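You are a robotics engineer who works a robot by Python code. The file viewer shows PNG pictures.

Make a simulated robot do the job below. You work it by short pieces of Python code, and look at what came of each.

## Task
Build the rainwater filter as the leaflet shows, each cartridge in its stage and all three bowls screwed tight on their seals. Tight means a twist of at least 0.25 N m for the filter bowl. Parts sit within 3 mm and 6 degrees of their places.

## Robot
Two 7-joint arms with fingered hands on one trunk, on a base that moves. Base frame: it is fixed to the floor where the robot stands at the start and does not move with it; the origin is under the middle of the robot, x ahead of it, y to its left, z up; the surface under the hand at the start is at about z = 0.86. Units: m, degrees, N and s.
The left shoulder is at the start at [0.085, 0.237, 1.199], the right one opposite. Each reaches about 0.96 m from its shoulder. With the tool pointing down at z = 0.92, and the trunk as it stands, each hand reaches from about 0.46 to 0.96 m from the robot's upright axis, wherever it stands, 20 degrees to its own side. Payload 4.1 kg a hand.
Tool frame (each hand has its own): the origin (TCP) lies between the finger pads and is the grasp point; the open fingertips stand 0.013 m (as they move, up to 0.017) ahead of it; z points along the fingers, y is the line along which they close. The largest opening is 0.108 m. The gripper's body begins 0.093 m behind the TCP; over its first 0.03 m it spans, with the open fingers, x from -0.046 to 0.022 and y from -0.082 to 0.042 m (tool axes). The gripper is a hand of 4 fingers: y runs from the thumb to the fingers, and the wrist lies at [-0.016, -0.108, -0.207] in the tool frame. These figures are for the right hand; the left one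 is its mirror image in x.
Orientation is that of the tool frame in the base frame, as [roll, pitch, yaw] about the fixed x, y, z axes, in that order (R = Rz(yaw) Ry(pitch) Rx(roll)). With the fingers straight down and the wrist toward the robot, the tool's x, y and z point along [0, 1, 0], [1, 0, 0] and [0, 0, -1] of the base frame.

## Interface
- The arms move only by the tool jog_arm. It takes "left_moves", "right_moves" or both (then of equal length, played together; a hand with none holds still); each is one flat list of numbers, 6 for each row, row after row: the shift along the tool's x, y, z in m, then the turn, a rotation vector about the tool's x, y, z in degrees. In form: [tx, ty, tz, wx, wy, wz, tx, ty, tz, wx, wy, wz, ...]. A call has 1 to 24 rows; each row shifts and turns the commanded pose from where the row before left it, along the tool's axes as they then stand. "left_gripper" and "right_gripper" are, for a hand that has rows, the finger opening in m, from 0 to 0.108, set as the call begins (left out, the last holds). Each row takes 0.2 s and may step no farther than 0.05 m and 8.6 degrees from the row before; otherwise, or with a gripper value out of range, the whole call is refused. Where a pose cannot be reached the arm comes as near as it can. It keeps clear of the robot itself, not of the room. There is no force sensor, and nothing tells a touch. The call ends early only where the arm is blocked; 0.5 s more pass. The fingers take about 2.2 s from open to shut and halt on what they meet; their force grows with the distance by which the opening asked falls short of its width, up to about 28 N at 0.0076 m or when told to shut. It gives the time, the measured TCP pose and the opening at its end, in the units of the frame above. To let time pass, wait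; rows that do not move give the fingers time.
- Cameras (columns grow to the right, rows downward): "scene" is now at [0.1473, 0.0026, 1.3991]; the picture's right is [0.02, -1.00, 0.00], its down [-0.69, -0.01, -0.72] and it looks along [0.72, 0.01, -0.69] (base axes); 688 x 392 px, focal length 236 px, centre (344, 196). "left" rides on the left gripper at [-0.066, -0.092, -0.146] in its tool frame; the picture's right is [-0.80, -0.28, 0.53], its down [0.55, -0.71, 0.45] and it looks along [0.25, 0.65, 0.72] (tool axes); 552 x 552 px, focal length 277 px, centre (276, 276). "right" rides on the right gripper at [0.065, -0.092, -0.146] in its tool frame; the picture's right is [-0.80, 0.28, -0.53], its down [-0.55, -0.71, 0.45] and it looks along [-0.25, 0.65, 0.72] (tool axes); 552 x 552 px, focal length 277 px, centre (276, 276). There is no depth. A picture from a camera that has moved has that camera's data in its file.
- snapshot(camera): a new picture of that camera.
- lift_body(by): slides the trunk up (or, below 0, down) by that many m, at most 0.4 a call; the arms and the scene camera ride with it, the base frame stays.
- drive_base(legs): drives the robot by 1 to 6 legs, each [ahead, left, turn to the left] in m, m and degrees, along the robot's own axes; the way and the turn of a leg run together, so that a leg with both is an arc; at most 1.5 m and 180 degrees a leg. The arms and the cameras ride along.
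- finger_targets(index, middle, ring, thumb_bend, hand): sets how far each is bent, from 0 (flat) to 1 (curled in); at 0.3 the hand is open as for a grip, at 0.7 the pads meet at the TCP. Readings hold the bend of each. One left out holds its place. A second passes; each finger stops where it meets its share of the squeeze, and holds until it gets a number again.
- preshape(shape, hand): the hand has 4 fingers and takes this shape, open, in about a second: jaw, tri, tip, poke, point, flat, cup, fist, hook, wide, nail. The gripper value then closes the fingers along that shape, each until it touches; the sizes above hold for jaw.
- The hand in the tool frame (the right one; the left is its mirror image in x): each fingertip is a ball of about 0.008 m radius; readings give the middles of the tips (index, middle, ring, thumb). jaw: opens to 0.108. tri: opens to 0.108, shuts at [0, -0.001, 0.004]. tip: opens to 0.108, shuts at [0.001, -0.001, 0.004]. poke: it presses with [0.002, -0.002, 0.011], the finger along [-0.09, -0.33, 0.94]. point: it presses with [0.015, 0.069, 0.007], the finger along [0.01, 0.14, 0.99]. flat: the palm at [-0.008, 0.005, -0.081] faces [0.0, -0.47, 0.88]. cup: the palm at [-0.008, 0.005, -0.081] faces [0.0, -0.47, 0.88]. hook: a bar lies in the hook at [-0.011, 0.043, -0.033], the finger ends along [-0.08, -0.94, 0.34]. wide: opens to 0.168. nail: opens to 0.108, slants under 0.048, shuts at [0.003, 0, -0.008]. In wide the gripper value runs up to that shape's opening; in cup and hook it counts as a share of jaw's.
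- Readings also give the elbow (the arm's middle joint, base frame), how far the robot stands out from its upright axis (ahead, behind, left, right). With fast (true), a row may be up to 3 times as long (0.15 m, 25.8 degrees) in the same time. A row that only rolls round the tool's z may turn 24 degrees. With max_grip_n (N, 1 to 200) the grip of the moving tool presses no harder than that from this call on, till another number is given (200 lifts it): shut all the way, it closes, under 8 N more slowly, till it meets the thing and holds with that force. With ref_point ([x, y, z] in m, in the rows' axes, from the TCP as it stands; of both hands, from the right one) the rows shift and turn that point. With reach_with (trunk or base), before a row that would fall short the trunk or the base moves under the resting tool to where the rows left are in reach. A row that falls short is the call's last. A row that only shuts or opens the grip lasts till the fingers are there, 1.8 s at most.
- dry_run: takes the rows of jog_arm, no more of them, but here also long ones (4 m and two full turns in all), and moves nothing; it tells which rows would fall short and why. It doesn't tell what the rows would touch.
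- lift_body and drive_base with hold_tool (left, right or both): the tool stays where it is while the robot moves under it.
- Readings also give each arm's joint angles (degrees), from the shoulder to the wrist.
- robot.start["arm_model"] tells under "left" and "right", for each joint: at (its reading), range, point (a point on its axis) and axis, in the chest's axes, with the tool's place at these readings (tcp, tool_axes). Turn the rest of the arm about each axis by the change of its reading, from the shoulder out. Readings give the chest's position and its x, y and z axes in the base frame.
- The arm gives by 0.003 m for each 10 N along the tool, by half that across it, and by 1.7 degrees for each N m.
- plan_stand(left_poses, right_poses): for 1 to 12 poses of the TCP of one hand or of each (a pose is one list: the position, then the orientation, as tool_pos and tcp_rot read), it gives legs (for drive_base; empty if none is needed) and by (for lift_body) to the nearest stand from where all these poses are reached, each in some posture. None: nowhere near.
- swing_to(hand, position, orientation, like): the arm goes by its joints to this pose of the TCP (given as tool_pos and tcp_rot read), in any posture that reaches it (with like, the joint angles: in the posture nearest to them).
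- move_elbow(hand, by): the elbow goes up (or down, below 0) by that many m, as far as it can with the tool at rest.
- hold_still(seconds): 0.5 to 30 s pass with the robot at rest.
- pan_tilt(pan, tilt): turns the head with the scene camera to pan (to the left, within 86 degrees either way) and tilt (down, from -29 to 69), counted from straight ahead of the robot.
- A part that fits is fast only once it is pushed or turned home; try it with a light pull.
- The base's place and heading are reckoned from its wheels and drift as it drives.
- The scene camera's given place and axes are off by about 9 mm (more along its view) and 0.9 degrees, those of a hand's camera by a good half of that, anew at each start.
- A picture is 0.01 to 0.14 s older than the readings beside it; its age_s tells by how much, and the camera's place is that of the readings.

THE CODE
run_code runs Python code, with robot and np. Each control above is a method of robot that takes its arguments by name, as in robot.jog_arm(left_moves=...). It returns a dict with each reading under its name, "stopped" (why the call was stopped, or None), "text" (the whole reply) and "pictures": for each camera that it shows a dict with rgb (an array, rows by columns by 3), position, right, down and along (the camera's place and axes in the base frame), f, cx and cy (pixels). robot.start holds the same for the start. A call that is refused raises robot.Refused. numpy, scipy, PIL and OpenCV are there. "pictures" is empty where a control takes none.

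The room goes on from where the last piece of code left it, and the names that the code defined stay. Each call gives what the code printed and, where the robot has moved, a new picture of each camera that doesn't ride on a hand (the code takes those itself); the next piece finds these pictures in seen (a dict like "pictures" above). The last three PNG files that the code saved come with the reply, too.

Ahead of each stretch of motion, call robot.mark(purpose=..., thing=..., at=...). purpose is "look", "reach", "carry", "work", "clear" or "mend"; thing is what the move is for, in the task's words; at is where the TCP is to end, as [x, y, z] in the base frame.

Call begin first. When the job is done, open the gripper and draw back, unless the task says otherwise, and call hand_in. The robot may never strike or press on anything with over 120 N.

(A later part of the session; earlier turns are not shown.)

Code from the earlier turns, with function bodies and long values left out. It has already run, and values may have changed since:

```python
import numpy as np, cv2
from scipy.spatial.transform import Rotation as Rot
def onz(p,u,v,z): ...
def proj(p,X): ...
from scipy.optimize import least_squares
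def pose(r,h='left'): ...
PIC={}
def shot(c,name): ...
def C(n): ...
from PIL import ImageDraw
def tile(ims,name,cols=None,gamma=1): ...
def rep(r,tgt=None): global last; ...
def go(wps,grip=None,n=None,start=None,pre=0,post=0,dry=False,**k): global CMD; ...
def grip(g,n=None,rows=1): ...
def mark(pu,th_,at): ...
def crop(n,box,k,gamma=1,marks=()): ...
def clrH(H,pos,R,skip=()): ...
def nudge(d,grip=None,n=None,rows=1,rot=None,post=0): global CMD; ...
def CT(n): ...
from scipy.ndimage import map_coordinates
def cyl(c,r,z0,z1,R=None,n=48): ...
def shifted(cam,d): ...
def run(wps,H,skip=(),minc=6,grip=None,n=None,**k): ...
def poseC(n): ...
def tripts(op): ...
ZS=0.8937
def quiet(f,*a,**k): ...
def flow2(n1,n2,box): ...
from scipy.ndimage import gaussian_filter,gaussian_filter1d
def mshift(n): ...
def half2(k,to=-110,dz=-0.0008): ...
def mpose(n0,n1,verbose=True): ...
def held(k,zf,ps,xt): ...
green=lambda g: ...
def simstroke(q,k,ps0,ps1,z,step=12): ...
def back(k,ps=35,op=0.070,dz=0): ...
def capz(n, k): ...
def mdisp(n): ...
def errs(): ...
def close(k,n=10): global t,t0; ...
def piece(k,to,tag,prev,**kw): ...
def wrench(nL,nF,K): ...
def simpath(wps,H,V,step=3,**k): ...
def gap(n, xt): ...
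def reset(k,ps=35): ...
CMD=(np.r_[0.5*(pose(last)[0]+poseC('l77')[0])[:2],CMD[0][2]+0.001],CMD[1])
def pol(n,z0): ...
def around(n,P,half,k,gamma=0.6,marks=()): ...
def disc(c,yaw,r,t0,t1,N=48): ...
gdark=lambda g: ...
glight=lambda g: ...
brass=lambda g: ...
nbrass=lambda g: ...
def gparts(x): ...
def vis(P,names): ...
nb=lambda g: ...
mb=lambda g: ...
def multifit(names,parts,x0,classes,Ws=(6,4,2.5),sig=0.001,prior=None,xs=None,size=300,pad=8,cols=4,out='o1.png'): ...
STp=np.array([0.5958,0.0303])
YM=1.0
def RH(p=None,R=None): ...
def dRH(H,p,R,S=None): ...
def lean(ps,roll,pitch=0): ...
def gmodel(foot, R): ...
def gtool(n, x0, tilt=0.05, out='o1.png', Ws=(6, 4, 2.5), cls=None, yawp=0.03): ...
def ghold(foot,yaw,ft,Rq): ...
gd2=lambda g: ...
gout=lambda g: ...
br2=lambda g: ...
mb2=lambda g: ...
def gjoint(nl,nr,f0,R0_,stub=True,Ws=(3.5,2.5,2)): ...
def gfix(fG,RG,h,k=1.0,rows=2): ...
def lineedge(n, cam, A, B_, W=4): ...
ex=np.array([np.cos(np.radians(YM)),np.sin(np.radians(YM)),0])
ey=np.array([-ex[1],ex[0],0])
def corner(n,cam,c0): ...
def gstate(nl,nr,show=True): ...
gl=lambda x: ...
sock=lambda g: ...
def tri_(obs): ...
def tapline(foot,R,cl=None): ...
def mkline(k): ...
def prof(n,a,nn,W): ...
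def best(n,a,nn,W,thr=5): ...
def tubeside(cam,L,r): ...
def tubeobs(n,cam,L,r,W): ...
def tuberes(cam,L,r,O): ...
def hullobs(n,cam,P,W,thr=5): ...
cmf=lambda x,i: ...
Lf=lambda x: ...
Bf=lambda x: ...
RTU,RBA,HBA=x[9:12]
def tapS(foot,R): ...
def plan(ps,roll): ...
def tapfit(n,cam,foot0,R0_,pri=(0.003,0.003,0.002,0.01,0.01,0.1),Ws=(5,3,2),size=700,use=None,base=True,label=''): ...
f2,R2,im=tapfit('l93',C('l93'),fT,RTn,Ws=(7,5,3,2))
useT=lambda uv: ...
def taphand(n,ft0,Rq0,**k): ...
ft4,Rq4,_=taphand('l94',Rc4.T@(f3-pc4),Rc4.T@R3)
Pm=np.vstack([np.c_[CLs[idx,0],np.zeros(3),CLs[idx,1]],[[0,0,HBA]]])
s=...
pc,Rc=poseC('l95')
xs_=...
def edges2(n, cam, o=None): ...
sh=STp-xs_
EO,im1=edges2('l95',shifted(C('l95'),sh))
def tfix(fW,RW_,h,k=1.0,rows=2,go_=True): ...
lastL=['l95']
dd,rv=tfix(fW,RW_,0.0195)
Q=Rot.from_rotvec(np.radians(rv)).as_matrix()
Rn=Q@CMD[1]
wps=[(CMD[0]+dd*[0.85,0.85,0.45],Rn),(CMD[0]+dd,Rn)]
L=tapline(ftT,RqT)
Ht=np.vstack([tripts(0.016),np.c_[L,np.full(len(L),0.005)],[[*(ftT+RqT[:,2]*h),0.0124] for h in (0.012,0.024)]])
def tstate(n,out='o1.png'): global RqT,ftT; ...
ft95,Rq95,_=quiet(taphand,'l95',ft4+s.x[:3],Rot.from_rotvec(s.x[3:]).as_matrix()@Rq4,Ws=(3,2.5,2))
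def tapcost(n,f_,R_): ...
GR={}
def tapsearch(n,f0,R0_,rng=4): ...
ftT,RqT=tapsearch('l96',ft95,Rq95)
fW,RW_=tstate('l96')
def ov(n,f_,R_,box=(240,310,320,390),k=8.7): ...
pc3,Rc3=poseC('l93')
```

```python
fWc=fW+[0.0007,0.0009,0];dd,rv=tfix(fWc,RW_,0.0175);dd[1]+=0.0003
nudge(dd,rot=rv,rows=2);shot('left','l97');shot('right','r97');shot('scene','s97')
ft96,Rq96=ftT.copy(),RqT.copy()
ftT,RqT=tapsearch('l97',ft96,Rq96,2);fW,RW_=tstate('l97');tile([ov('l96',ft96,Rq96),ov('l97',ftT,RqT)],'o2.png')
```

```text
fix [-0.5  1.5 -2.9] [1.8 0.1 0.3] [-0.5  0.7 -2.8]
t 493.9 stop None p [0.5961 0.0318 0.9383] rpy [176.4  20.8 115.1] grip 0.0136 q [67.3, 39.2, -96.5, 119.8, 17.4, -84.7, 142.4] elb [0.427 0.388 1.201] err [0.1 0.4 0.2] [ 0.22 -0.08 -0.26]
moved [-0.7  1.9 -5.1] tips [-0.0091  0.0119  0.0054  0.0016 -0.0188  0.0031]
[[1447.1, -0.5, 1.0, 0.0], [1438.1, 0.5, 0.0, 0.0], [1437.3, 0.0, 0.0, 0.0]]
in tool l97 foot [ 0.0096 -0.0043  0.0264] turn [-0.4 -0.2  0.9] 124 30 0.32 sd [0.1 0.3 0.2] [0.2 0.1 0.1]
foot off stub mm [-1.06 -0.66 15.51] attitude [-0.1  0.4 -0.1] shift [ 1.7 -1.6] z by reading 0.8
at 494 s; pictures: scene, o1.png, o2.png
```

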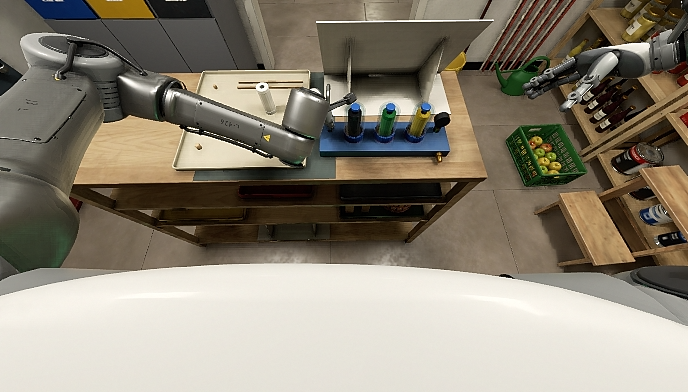

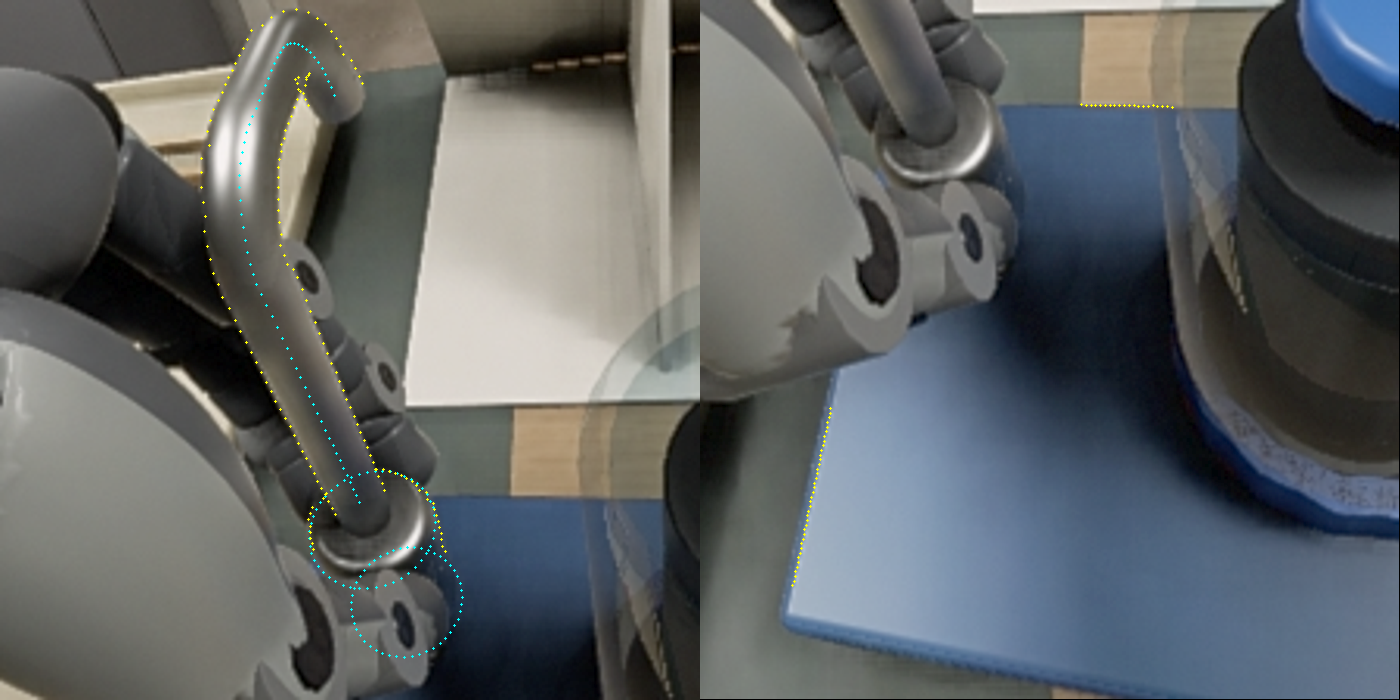

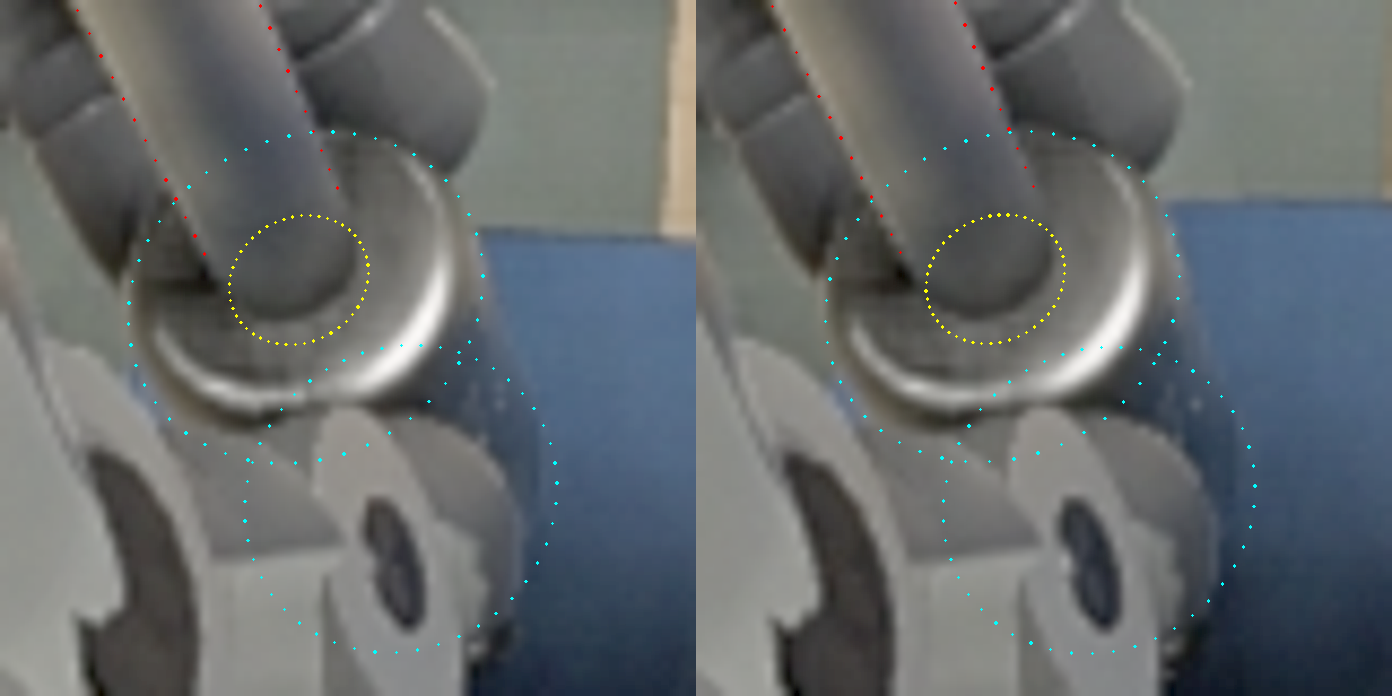

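```python
mark('work','tap',pose(last)[0]-[0,0,0.015])
nudge(np.array([0.0005,0.0,-0.008]),rows=3);shot('left','l98');shot('right','r98')
ftT,RqT=tapsearch('l98',ftT,RqT,2);fW,RW_=tstate('l98');print(errs())
```

```text
t 495.0 stop None p [0.5964 0.0299 0.9314] rpy [176.5  20.9 115.2] grip 0.0135 q [66.6, 38.7, -96.8, 118.9, 16.6, -84.3, 142.5] elb [0.426 0.39  1.194] err [-0.1 -1.5  1.3] [ 0.09 -0.04 -0.19]
moved [ 0.3 -1.9 -6.9] tips [-0.0091  0.0119  0.0054  0.0016 -0.0188  0.0031]
[[1436.7, 1.5, -2.0, 0.0], [1412.5, 1.5, -2.0, 2.0], [1395.4, 0.5, 0.0, 0.0]]
in tool l98 foot [ 0.01   -0.0034  0.0261] turn [-1.4  0.4 -0.8] 122 31 0.29 sd [0.1 0.3 0.2] [0.3 0.1 0.1]
foot off stub mm [ 0.23 -0.36  7.04] attitude [ 2.  -2.4  1.2] shift [ 1.2 -0.4] z by reading 2.5
(array([-1.7, -0.7, -0.8]), -0.19)
at 495 s; pictures: scene, o1.png
```

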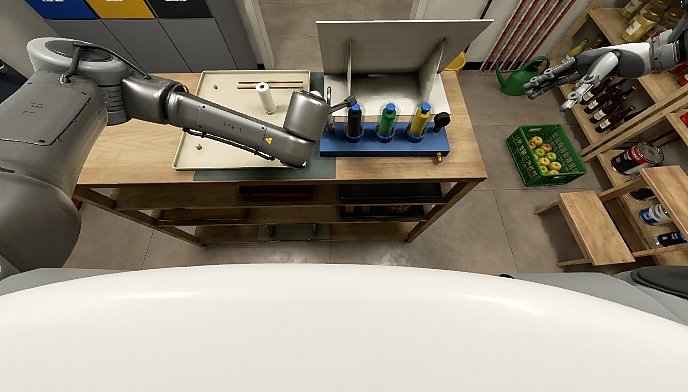

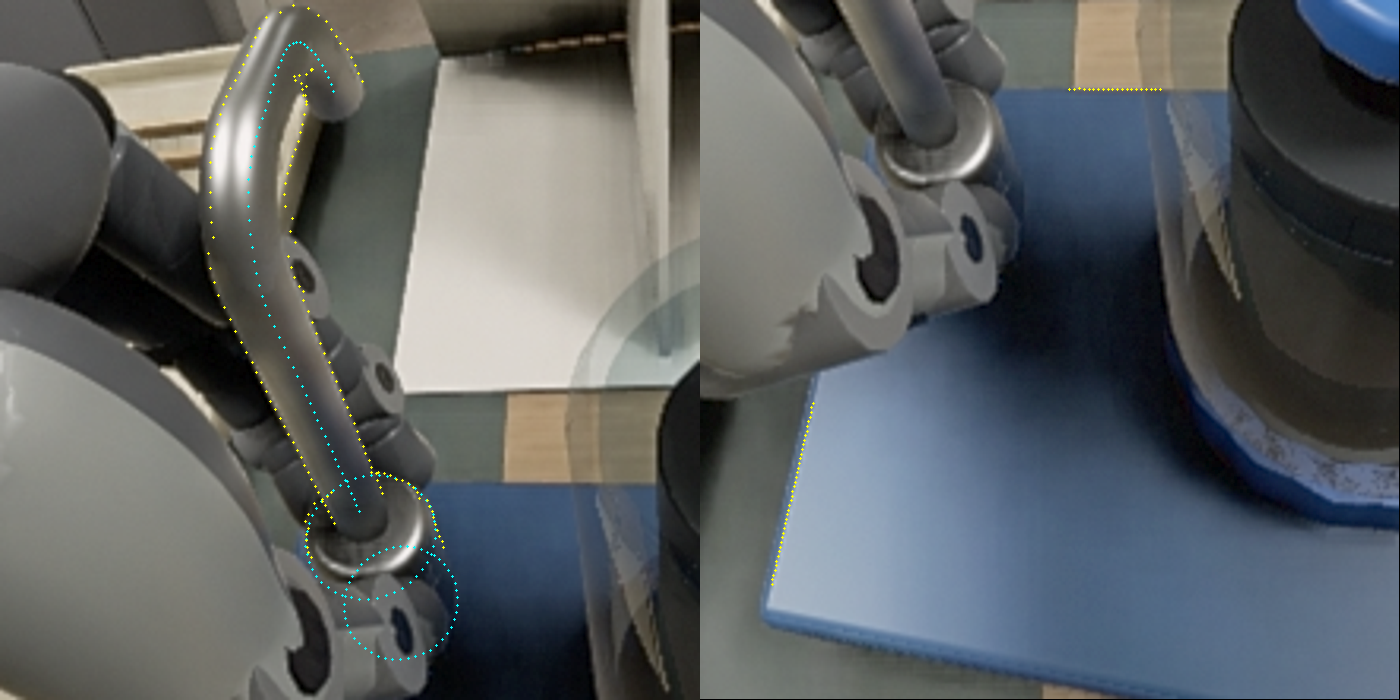

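```python
print(flow2('l97','l98',(255,318,298,358)),flow2('l97','l98',(228,215,250,262)))
ft97,Rq97=quiet(tapsearch,'l97',ft96,Rq96,2);ft97,Rq97,_=quiet(taphand,'l97',ft97,Rq97,Ws=(3,2.5,2))
def tquick(n):
    o,im2=edges2(n,C(n),EO);sh=(ex*(EO[0]-o[0])+ey*(EO[1]-o[1]))[:2];pc,Rc=poseC(n);pr_=PIC[n]['pose'][0]
    print(n,'foot off (as held in l97)',((pc+Rc@ft97+np.r_[sh,0]+[0.0007,0.0009,0]-np.r_[STp,ZS])*1000).round(1),'z by reading',round((pr_+Rc@ft97)[2]*1000-ZS*1000,1),'base in hand px',flow2('l97',n,(255,318,298,358)),'err',errs())
tquick('l98')
nudge(np.array([0.0,0.0005,-0.0125]),rows=4);shot('left','l99');shot('right','r99');shot('scene','s99');tquick('l99')
tile([crop(n,(190,150,330,390),3.3,0.7) for n in ('l97','l98','l99')],'o1.png')
```

```text
(array([0.18, 0.56]), 0.96) (array([0.68, 1.61]), 0.87)
l98 foot off (as held in l97) [ 0.3 -0.3  6.8] z by reading 9.4 base in hand px (array([0.18, 0.56]), 0.96) err (array([-1.7, -0.7, -0.8]), -0.19)
t 496.3 stop None p [0.5943 0.0312 0.9236] rpy [176.4  21.  115.2] grip 0.0134 q [65.6, 38.5, -97.0, 117.9, 15.5, -83.6, 142.5] elb [0.419 0.389 1.187] err [-2.2 -0.7  6. ] [ 0.04 -0.16 -0.15]
moved [-2.1  1.3 -7.8] tips [-0.0106  0.0112  0.0052  0.0016 -0.0188  0.0031]
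l99 foot off (as held in l97) [-0.3  0.4 -0.8] z by reading 1.6 base in hand px (array([ 0.35, -0.96]), 0.87) err (array([-1.9, -1.9, -5.9]), -0.15)
at 496 s; pictures: scene, o1.png
```

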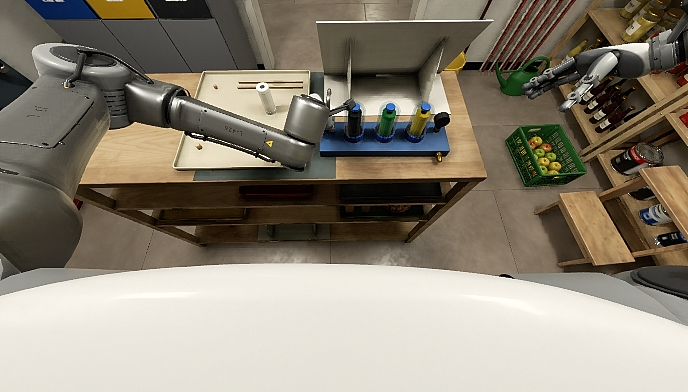

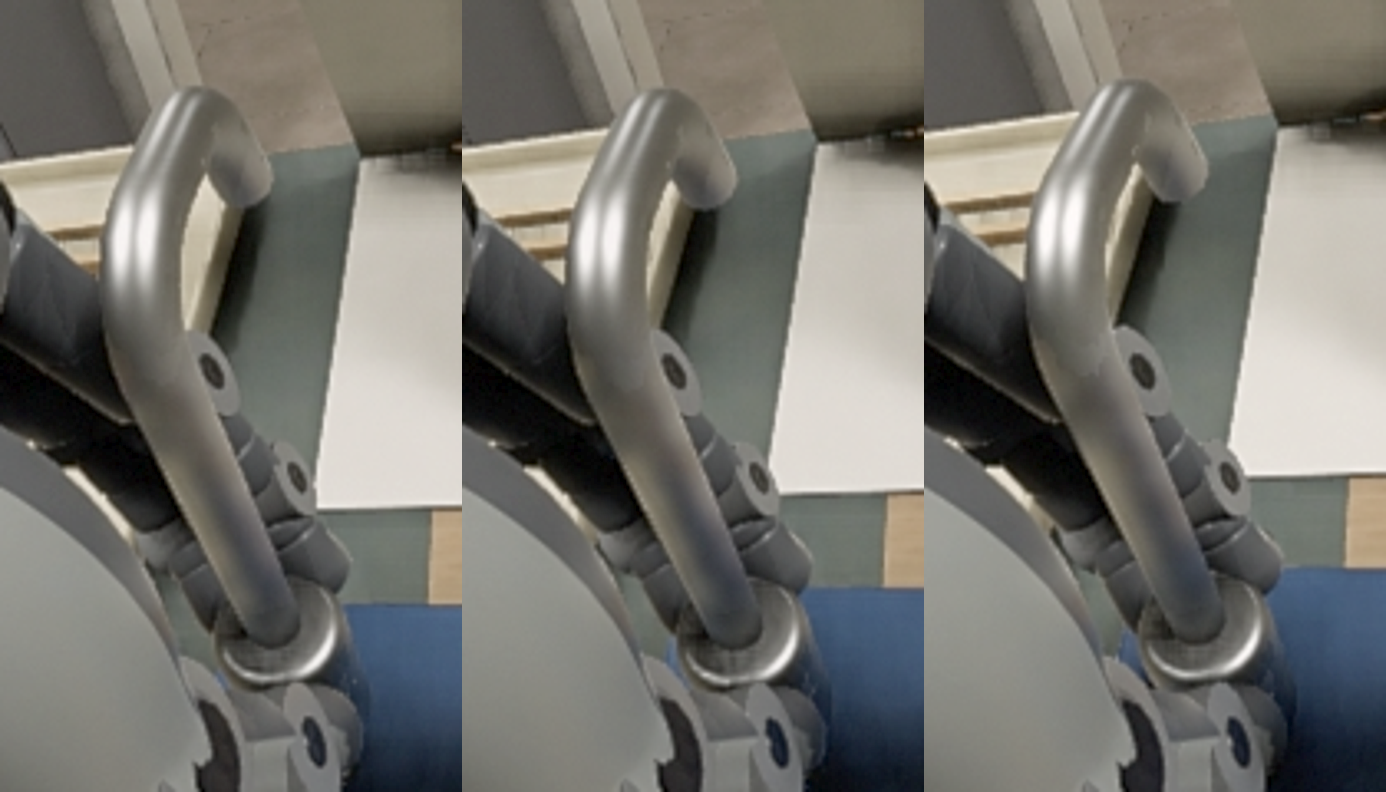

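```python
nudge(np.array([0.0003,0.0,-0.0025]),rows=2);shot('left','l100');shot('right','r100');tquick('l100')
print('tube px',flow2('l99','l100',(228,215,250,262)),'base px',flow2('l99','l100',(255,318,298,358)),'mat edge px',flow2('l99','l100',(300,285,335,330)))
nudge(np.array([-0.0003,0.0,0.0095]),rows=3,post=1);shot('left','l101');shot('right','r101');tquick('l101')
print('tube px',flow2('l100','l101',(228,215,250,262)),'base px',flow2('l100','l101',(255,318,298,358)),'mat edge px',flow2('l100','l101',(300,285,335,330)))
tile([crop(n,(190,150,330,390),3.3,0.7) for n in ('l99','l100','l101')],'o1.png')
```

```text
t 497.2 stop None p [0.5944 0.0312 0.9234] rpy [176.4  21.  115.2] grip 0.0134 q [65.5, 38.5, -96.9, 117.8, 15.4, -83.5, 142.5] elb [0.419 0.389 1.187] err [-2.4 -0.7  8.3] [ 0.04 -0.16 -0.15]
moved [ 0.1  0.  -0.2] tips [-0.0106  0.0112  0.0052  0.0016 -0.0188  0.0031]
l100 foot off (as held in l97) [-0.1  0.4 -1.1] z by reading 1.4 base in hand px (array([ 0.32, -1.01]), 0.87) err (array([-2.6, -2. , -8. ]), -0.15)
tube px (array([-0.01, -0.13]), 0.99) base px (array([-0.04, -0.07]), 0.99) mat edge px (array([-0.09,  0.  ]), 1.0)
t 498.5 stop None p [0.5955 0.0311 0.9246] rpy [176.7  20.8 115.2] grip 0.0131 q [66.1, 38.6, -97.2, 118.4, 16.1, -83.9, 142.7] elb [0.425 0.388 1.192] err [-1.  -0.8  0. ] [ 0.1   0.18 -0.26]
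moved [ 1.1 -0.   1.2] tips [-0.0106  0.0112  0.0052  0.0016 -0.0188  0.0031]
l101 foot off (as held in l97) [-1.2 -0.1  2.1] z by reading 2.6 base in hand px (array([0.82, 0.5 ]), 0.91) err (array([-0.3, -1.2,  0. ]), -0.26)
tube px (array([ 0.57, -0.23]), 0.94) base px (array([0.59, 1.48]), 0.9) mat edge px (array([0.53, 0.52]), 0.95)
at 498 s; pictures: scene, o1.png
```

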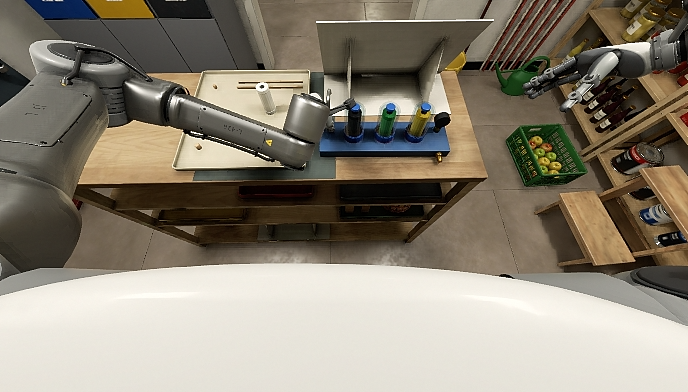

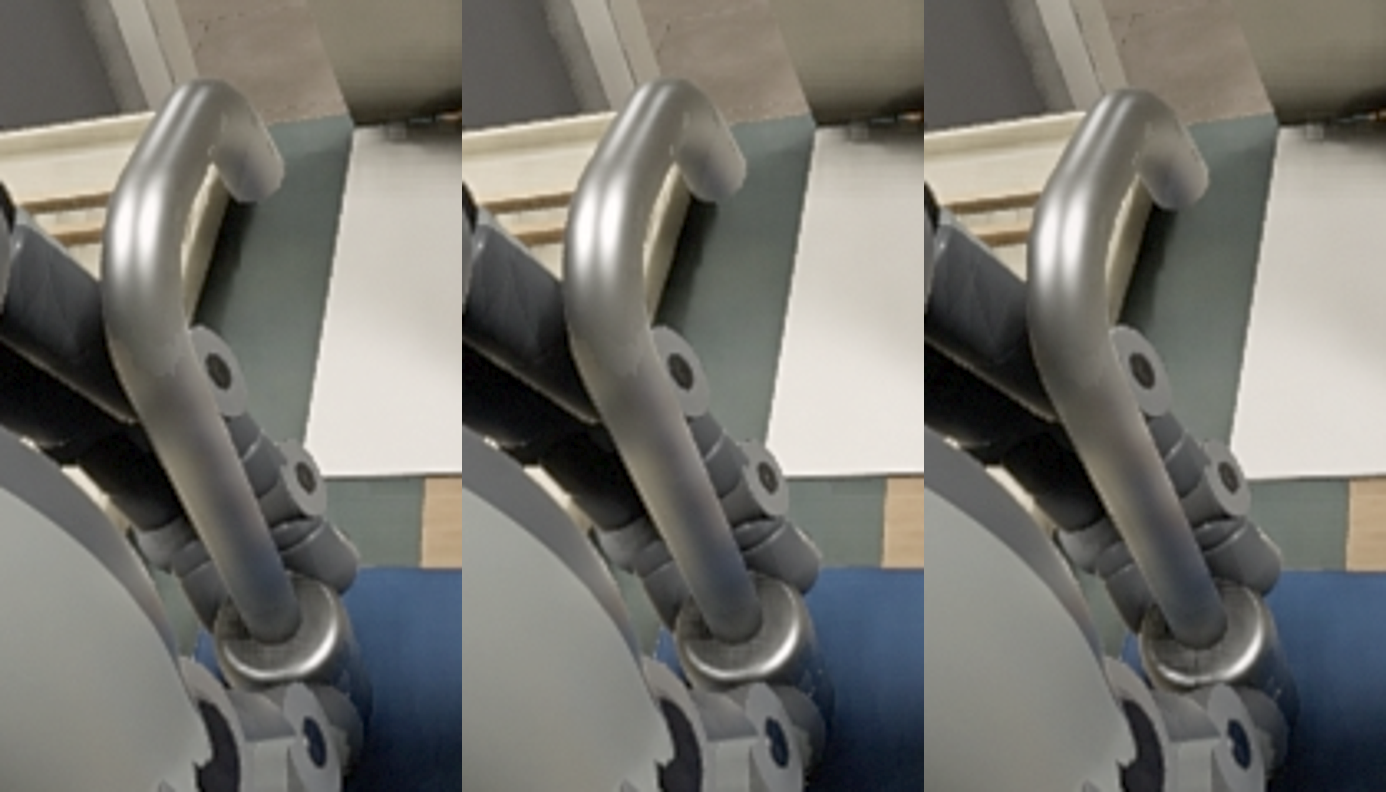

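```python
nudge(np.array([0,0,0.0018]),rows=1,post=1);shot('left','l102');shot('right','r102');tquick('l102')
print('base px',flow2('l101','l102',(255,318,298,358)),'manifold corner px',flow2('l101','l102',(205,485,240,520)))
tile([crop(n,(190,150,330,390),3.3,0.7) for n in ('l100','l101','l102')],'o1.png')
```

```text
t 499.4 stop None p [0.5968 0.0318 0.9282] rpy [176.5  20.9 115.1] grip 0.0129 q [66.3, 38.9, -96.9, 118.7, 16.3, -84.0, 142.5] elb [0.424 0.39  1.194] err [ 0.3 -0.1  1.8] [ 0.09 -0.04 -0.29]
moved [1.3 0.7 3.6] tips [-0.011   0.0115  0.0044  0.001  -0.0202  0.0029]
l102 foot off (as held in l97) [-0.2  1.1  5.9] z by reading 6.2 base in hand px (array([0.32, 0.88]), 0.86) err (array([-0.9,  0.3, -1.6]), -0.29)
base px (array([-0.51,  0.33]), 0.9) manifold corner px (array([4.07, 2.11]), 0.98)
at 499 s; pictures: scene, o1.png
```

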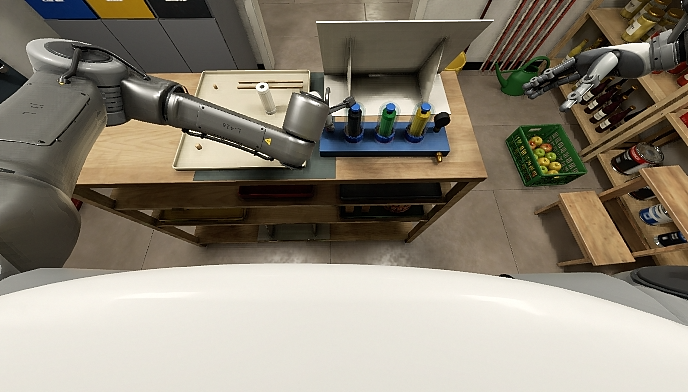

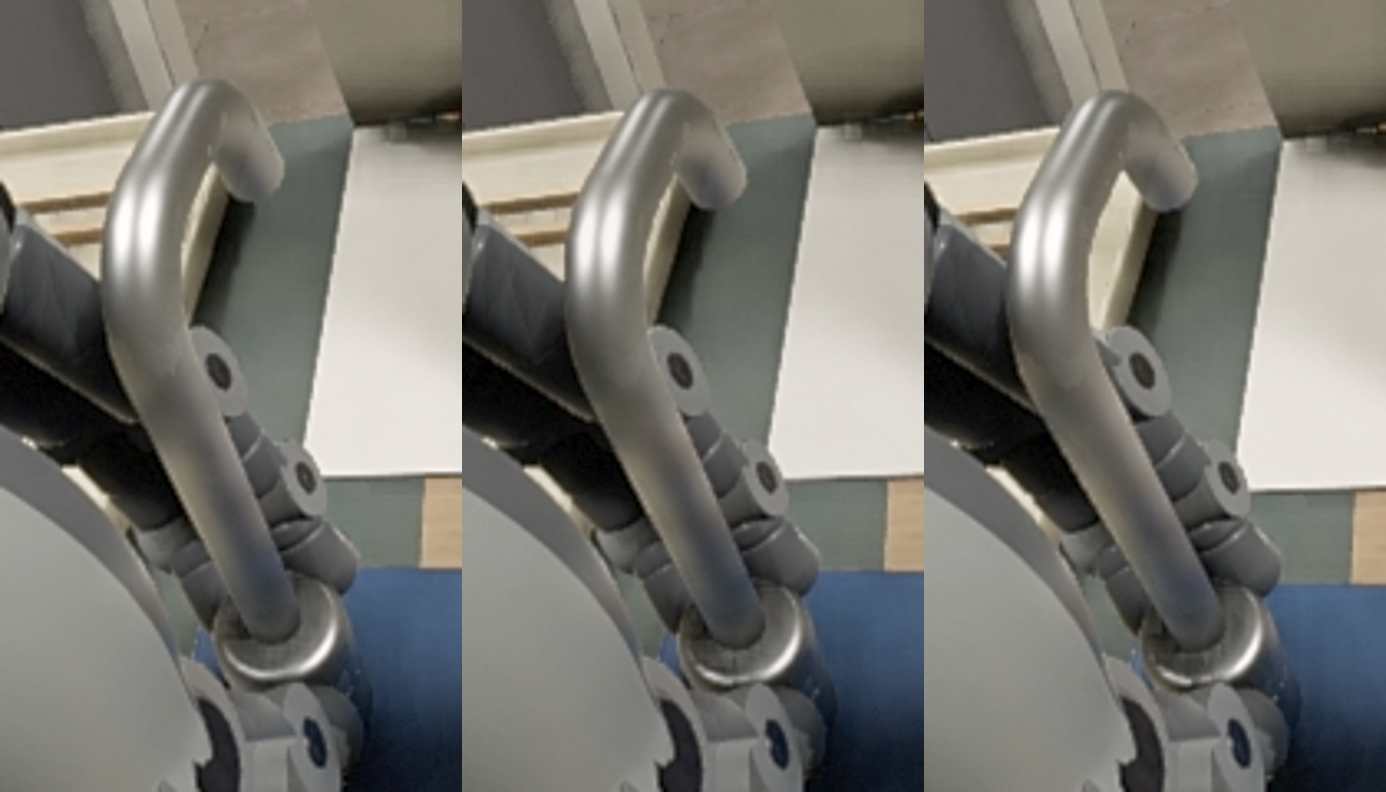

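```python
def tapmanual(n,ref,fr,Rr,shifts):
    cam=CT(n);tgt=proj(cam,fr+Pm@Rr.T)+np.array(shifts)
    s=least_squares(lambda x:np.r_[(proj(cam,fr+x[:3]+Pm@(Rot.from_rotvec(x[3:]).as_matrix()@Rr).T)-tgt).ravel(),x[:3]/0.002,x[3:]/0.06],np.zeros(6),x_scale=.01)
    return fr+s.x[:3],Rot.from_rotvec(s.x[3:]).as_matrix()@Rr
f0_,R0T=tapmanual('l102','l97',ft97,Rq97,np.array([(0,3),(-9,3),(-18,2),(1,3)])/3.3)
ftT,RqT=f0_,R0T;fW,RW_=tstate('l102')
for n,shf in (('l100',[(11,-6),(8,-7),(1,-5),(1,-3)]),('l101',[(12,1),(9,2),(2,1),(3,2)])):
    a_,b_=tapmanual(n,'l97',ft97,Rq97,np.array(shf)/3.3);a_,b_,_=taphand(n,a_,b_,Ws=(2.5,2));print(Rot.from_matrix(poseC(n)[1]@b_).as_euler('xyz',degrees=True).round(1))
```

```text
in tool l102 foot [ 0.0083 -0.0064  0.0267] turn [ 0.1 -0.2 -0.2] 125 29 0.31 sd [0.1 0.3 0.2] [0.2 0.1 0.2]
foot off stub mm [-2.2  -1.87  6.  ] attitude [-2.5  0.6 -2.3] shift [ 1.8 -1.1] z by reading 0.3
in tool l100 foot [ 0.0087 -0.0054  0.0253] turn [ 1.1  0.1 -0.5] 124 30 0.35 sd [0.1 0.3 0.2] [0.3 0.1 0.2]
[-0.8  1.1 -2. ]
in tool l101 foot [ 0.009  -0.0059  0.0268] turn [ 0.8 -0.2  0. ] 126 28 0.35 sd [0.1 0.4 0.2] [0.3 0.1 0.2]
[-1.   1.3 -2.5]
at 499 s; pictures: o1.png
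```

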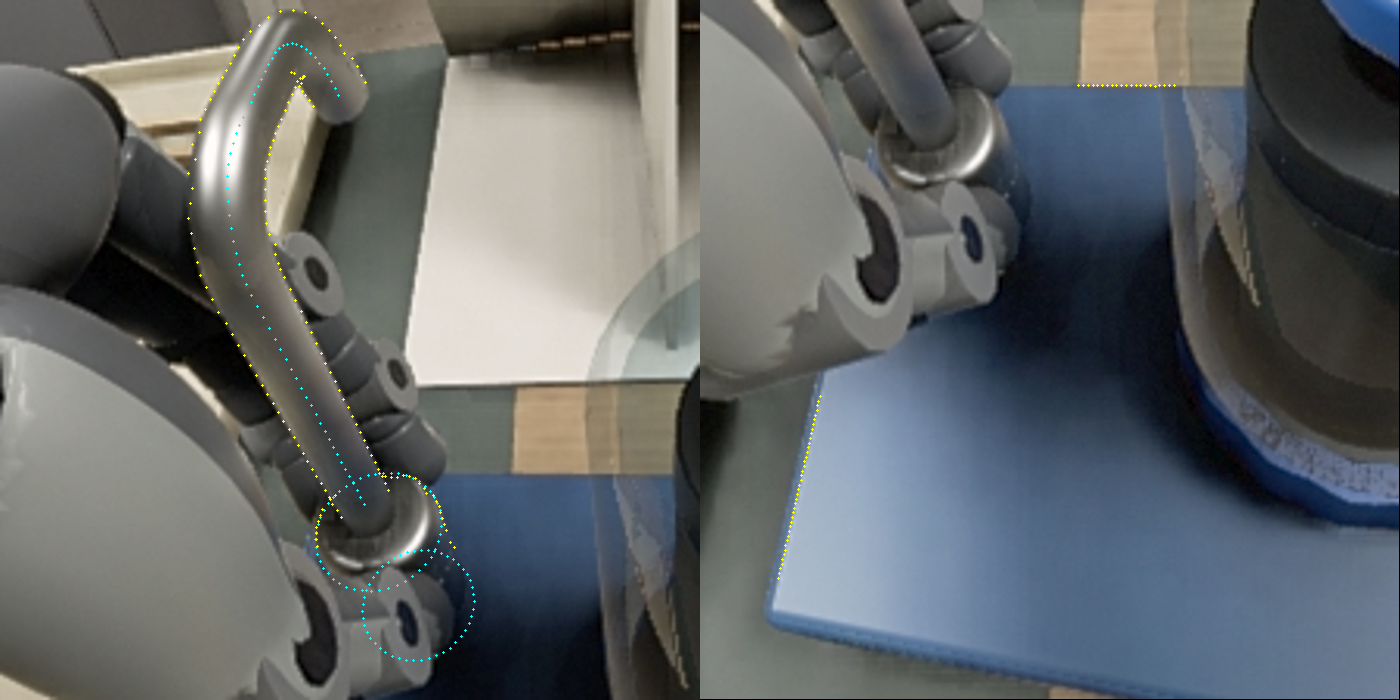

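```python
a_,b_=tapmanual('l100','l97',ft97,Rq97,np.array([(11,-6),(8,-7),(1,-5),(1,-3)])/3.3);a_,b_,_=quiet(taphand,'l100',a_,b_,Ws=(2.5,2))
o,_=edges2('l100',C('l100'),EO);sh=(ex*(EO[0]-o[0])+ey*(EO[1]-o[1]))[:2];pc,Rc=poseC('l100');f100=pc+Rc@a_+np.r_[sh,0];print((f100-np.r_[STp,ZS])*1000)
rv=np.array([1.7,0.3,2.6]);Q=Rot.from_rotvec(np.radians(rv)).as_matrix();c=poseC('l102')[1]@ftT
d=np.r_[0.6*(f100-fW)[:2],-0.002]+c-Q@c;print(d*1000)
mark('mend','tap',pose(last)[0]+d-[0,0,0.003])
Rn=Q@CMD[1];pre=CMD[0][2]-PIC['l100']['pose'][0][2]
wps=[(CMD[0]+d,Rn),(CMD[0]+d+[0,0,-0.0095],Rn)]
go(wps,start=CMD,v=[0.0025,0.004],w=2.0,ease=0,blend=0);shot('left','l103');shot('right','r103');print(errs())
a_,b_=tapmanual('l103','l97',ft97,Rq97,np.zeros((4,2)))
tile([crop(n,(190,150,330,390),3.3,0.7) for n in ('l100','l102','l103')],'o2.png')
```

```text
[-1.7107 -1.3547  0.1618]
[ 0.2894 -0.3709 -1.9182]
t 500.7 stop None p [0.5955 0.0318 0.9229] rpy [176.   19.4 117.8] grip 0.0142 q [66.0, 36.7, -96.5, 117.3, 17.8, -87.7, 143.4] elb [0.429 0.38  1.188] err [-1.3  0.3  7.9] [-0.05 -0.08 -0.02]
(array([-1.8, -0.5, -7.8]), -0.02)
at 501 s; pictures: scene, o2.png
```

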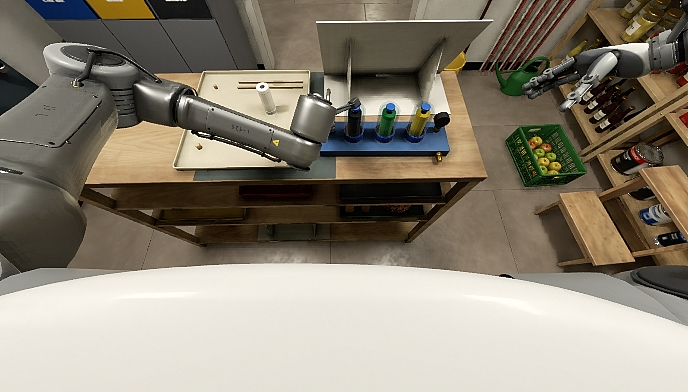

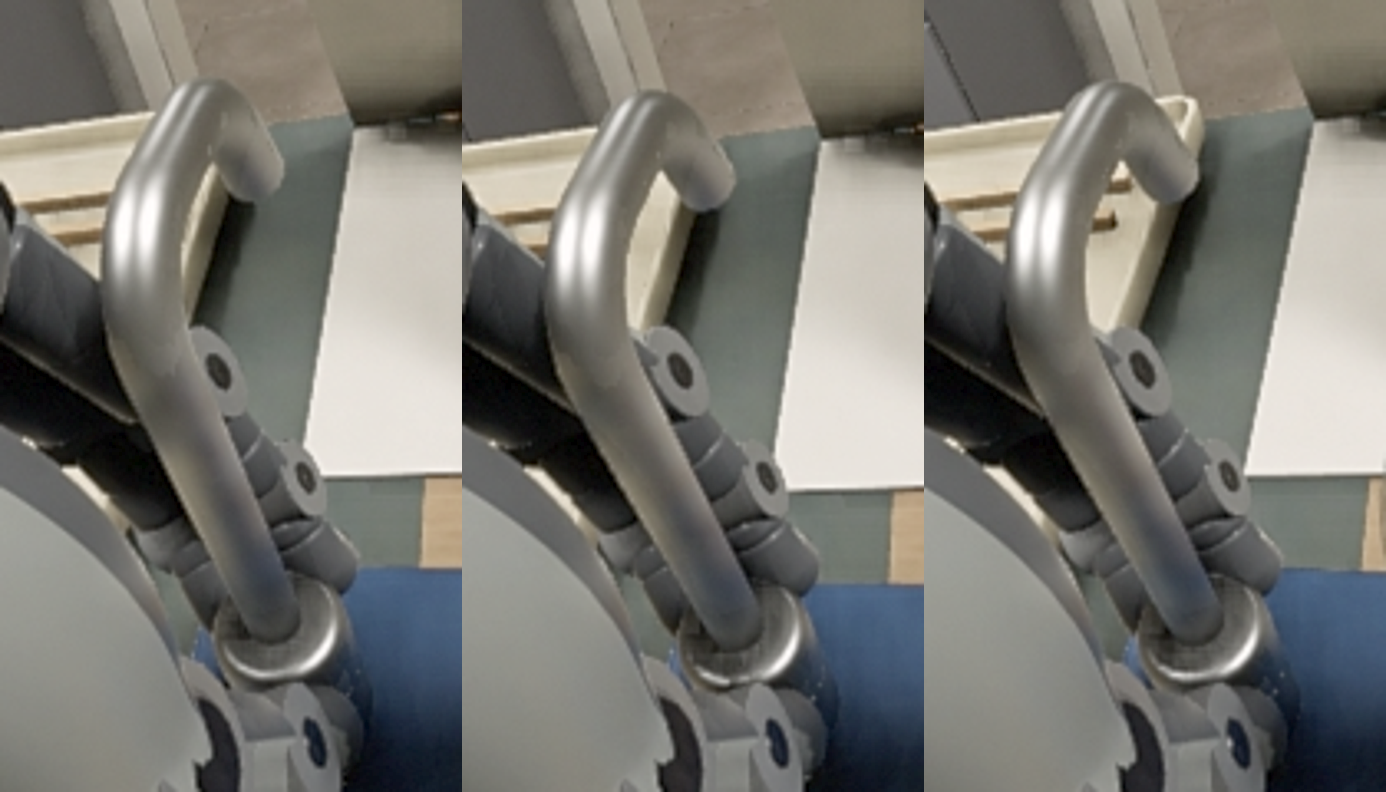

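```python
mark('work','tap',pose(last)[0])
nudge(np.array([0,0,-0.0012]),rows=1,post=1);shot('left','l104')
print('deeper? base px',flow2('l103','l104',(255,318,298,358)),'corner px',flow2('l103','l104',(205,485,240,520)))
nudge(np.array([0,0,0.0085]),rows=3,post=1);shot('left','l105');shot('right','r105');print(errs())
print('base px',flow2('l104','l105',(255,318,298,358)),'corner px',flow2('l104','l105',(205,485,240,520)))
print('before, when it held: base px',flow2('l100','l101',(255,318,298,358)),'corner px',flow2('l100','l101',(205,485,240,520)))
tile([crop(n,(190,150,330,390),3.3,0.7) for n in ('l103','l104','l105')],'o2.png')
```

```text
t 501.6 stop None p [0.5957 0.0319 0.9226] rpy [176.   19.5 117.9] grip 0.0144 q [65.9, 36.7, -96.5, 117.2, 17.7, -87.6, 143.3] elb [0.429 0.38  1.188] err [-1.1  0.3  8.8] [-0.14 -0.13  0.08]
moved [ 0.2  0.  -0.3] tips [-0.011   0.0115  0.0044  0.0011 -0.0195  0.0023]
deeper? base px (array([-0.19,  0.03]), 0.98) corner px (array([-1.04,  0.29]), 0.97)
t 502.9 stop None p [0.5952 0.0318 0.9232] rpy [176.2  19.2 117.9] grip 0.0136 q [66.7, 36.8, -96.9, 117.7, 18.5, -87.7, 143.7] elb [0.43  0.379 1.189] err [-1.6  0.3  0.9] [0.03 0.18 0.01]
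moved [-0.5 -0.   0.6] tips [-0.011   0.0115  0.0044  0.0007 -0.02    0.0034]
(array([ 0.6, -1.2, -1.3]), 0.01)
base px (array([0.46, 0.67]), 0.93) corner px (array([ 1.75, -0.17]), 0.98)
before, when it held: base px (array([0.59, 1.48]), 0.9) corner px (array([1.85, 0.53]), 0.95)
at 503 s; pictures: scene, o2.png
```

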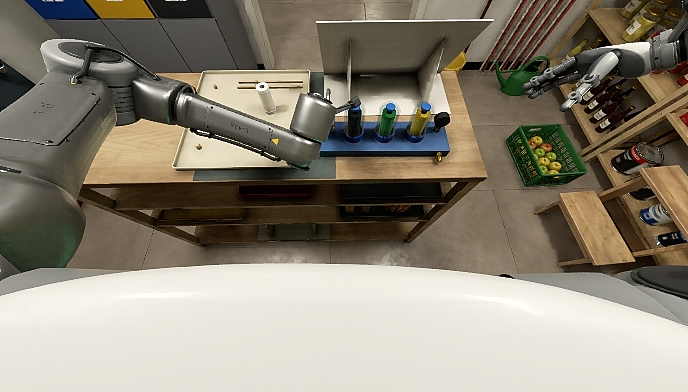

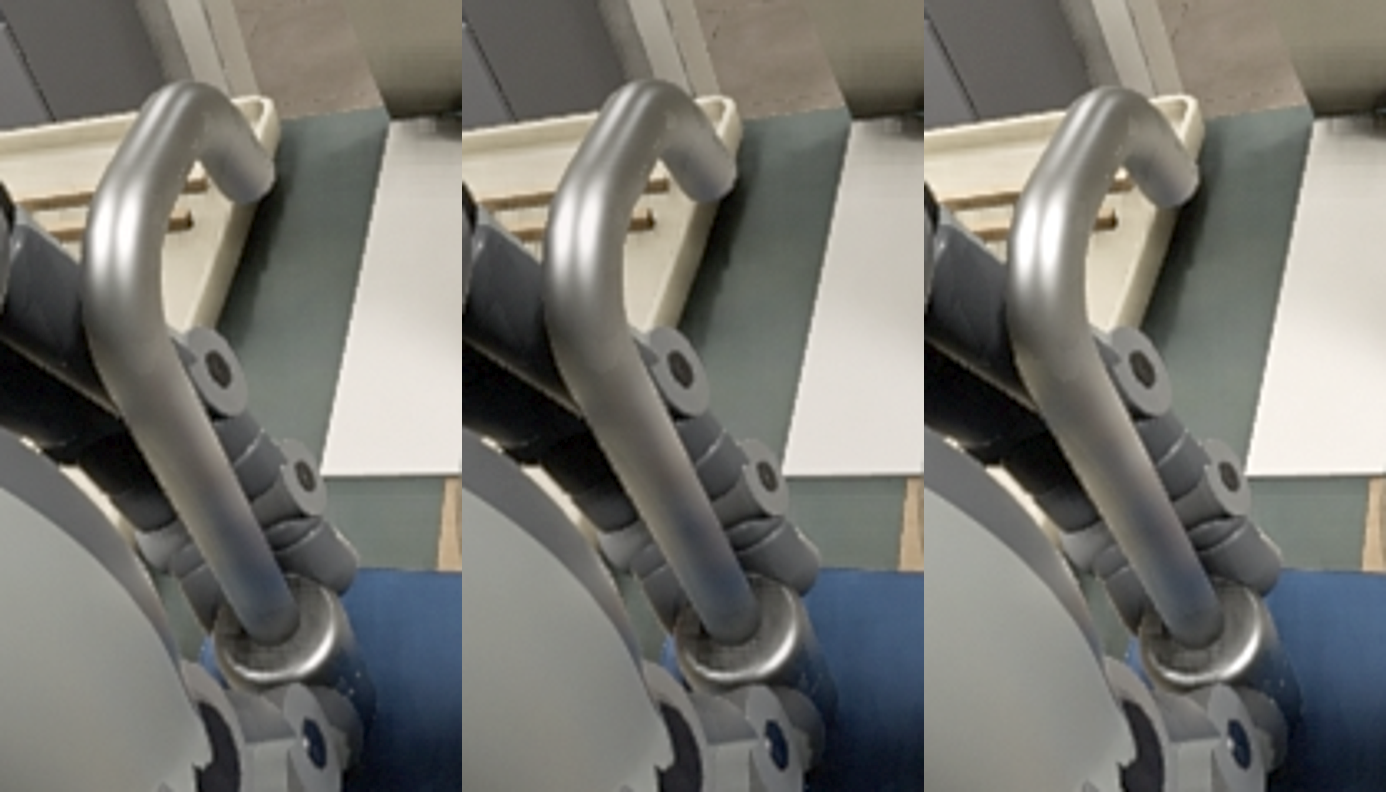

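```python
mark('clear','tap',CMD[0]-CMD[1][:,2]*0.12)
grip(0.046);shot('left','l106');shot('right','r106');print(errs())
print('base px',flow2('l105','l106',(255,318,298,345)),'corner px',flow2('l105','l106',(205,485,240,520)))
o,_=edges2('l106',C('l106'),EO);sh=(ex*(EO[0]-o[0])+ey*(EO[1]-o[1]))[:2];cam=shifted(C('l106'),sh)
Rz1=Rot.from_euler('z',YM,degrees=True).as_matrix()
fT,RTn,im=tapfit('l106',cam,np.r_[STp,ZS],Rz1,pri=(0.002,0.002,0.002,0.01,0.01,0.1),Ws=(4,3,2),use=lambda uv:(uv[:,1]<372));print((fT-np.r_[STp,ZS])*1000,Rot.from_matrix(RTn).as_euler('xyz',degrees=True))
tile([im,crop('l106',(240,310,320,390),8.7,0.6)],'o1.png')
```

```text
t 504.5 stop None p [0.596  0.0319 0.9225] rpy [176.   19.1 117.9] grip 0.0473 q [66.6, 36.8, -97.0, 117.6, 18.3, -87.8, 143.8] elb [0.427 0.378 1.189] err [-0.8  0.3  0.2] [0.21 0.06 0.08]
[[-0.0103  0.03    0.004 ]
 [ 0.0095  0.0302  0.0039]
 [ 0.0273 -0.0075 -0.0599]
 [ 0.0032 -0.0318  0.0034]] [0.53, 0.53, 0.95, 0.52]
(array([ 0.5, -0.5, -0.5]), 0.08)
base px (array([-0.26, -0.34]), 0.58) corner px (array([-0.82,  0.39]), 0.97)
 l106 foot [0.5943 0.0293 0.8951] turn [-0.1  0.6 -0.2] 125 54 0.31 sd [0.2 0.1 0.2] [0.1 0.2 0.2]
[-1.4795 -0.992   1.4392] [-0.1347  0.5671  0.836 ]
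at 505 s; pictures: scene, o1.png
```

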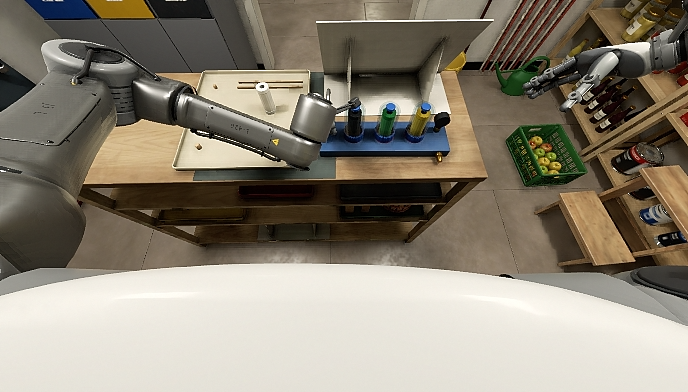

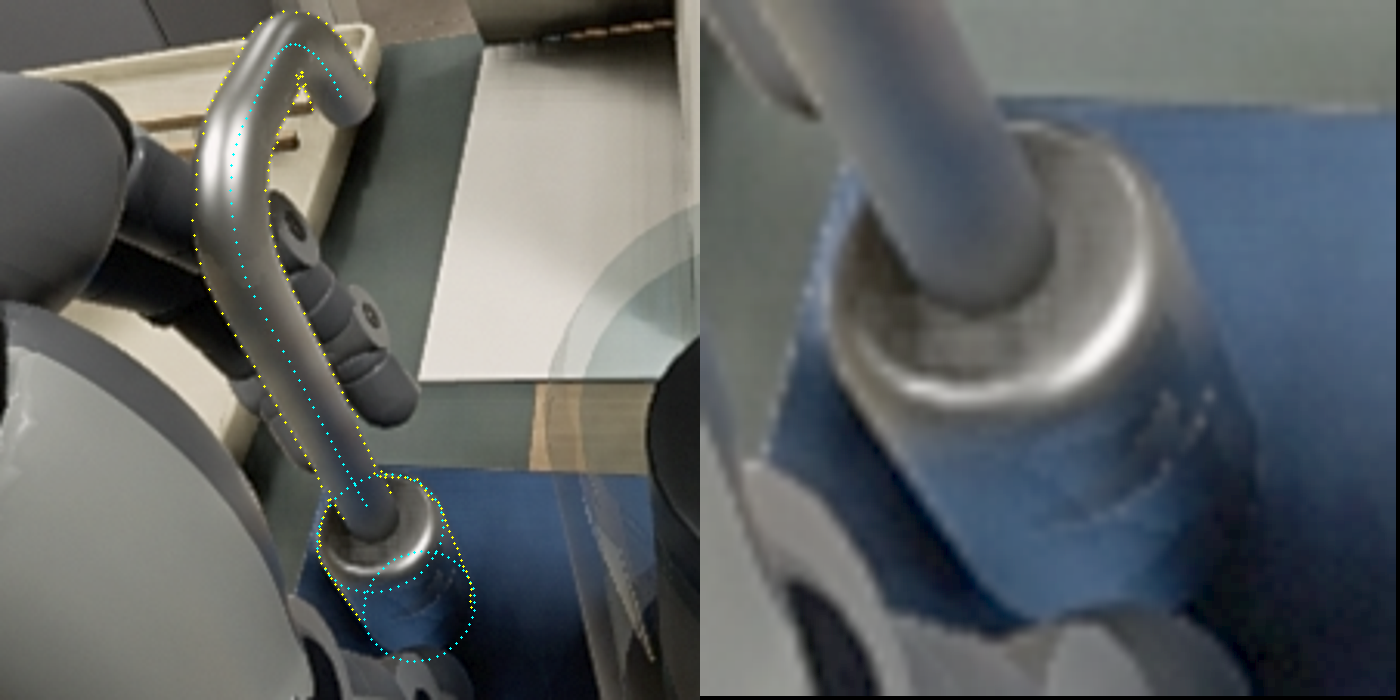

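```python
mark('work','tap',pose(last)[0]+[0,0,0.0014])
grip(0.0,n=9);shot('left','l107');z0=[pose(last)[0][2],poseC('l107')[0][2]];q7=np.array(last['left_joint angles'])
nudge(np.array([0,0,0.0014]),rows=1,post=2);shot('left','l108')
print('rise mm',(np.array([pose(last)[0][2],poseC('l108')[0][2]])-z0)*1000,np.array(last['left_joint angles'])-q7)
for nm,b in dict(base=(255,318,298,358),top=(228,170,275,215),corner=(205,485,240,520),leaf=(305,280,345,325),bowl=(370,440,420,480)).items():
    try: print(nm,flow2('l107','l108',b),'| when it came up',flow2('l101','l102',b))
    except Exception as e: print(nm,'-')
tile([crop(n,(190,150,330,390),3.3,0.7) for n in ('l106','l107','l108')],'o2.png')
```

```text
t 506.4 stop None p [0.5961 0.0319 0.9225] rpy [176.   19.1 117.9] grip 0.021 q [66.6, 36.8, -97.0, 117.6, 18.3, -87.8, 143.8] elb [0.429 0.376 1.189] err [-0.7  0.3  0.2] [0.21 0.06 0.08]
[[-0.01    0.0139  0.0034]
 [ 0.0087  0.0147  0.0034]
 [ 0.0273 -0.0075 -0.0599]
 [ 0.001  -0.0214  0.0027]] [0.65, 0.65, 0.95, 0.59]
t 507.5 stop None p [0.5969 0.0307 0.9256] rpy [176.   19.1 117.9] grip 0.0171 q [66.7, 36.8, -96.9, 117.8, 18.4, -88.0, 143.7] elb [0.429 0.376 1.189] err [ 0.2 -0.8  1.9] [0.21 0.06 0.08]
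moved [ 0.9 -1.2  3.1] tips [-0.0098  0.0131  0.0039  0.0012 -0.0198  0.0032]
rise mm [3.1    0.3356] [ 0.1  0.   0.1  0.2  0.1 -0.2 -0.1]
base (array([0.42, 0.22]), 0.89) | when it came up (array([-0.51,  0.33]), 0.9)
top -
corner (array([ 0.99, -0.6 ]), 0.97) | when it came up (array([4.07, 2.11]), 0.98)
leaf -
bowl (array([-0.16, -0.52]), 0.92) | when it came up (array([0.73, 2.73]), 0.91)
at 508 s; pictures: scene, o2.png
```

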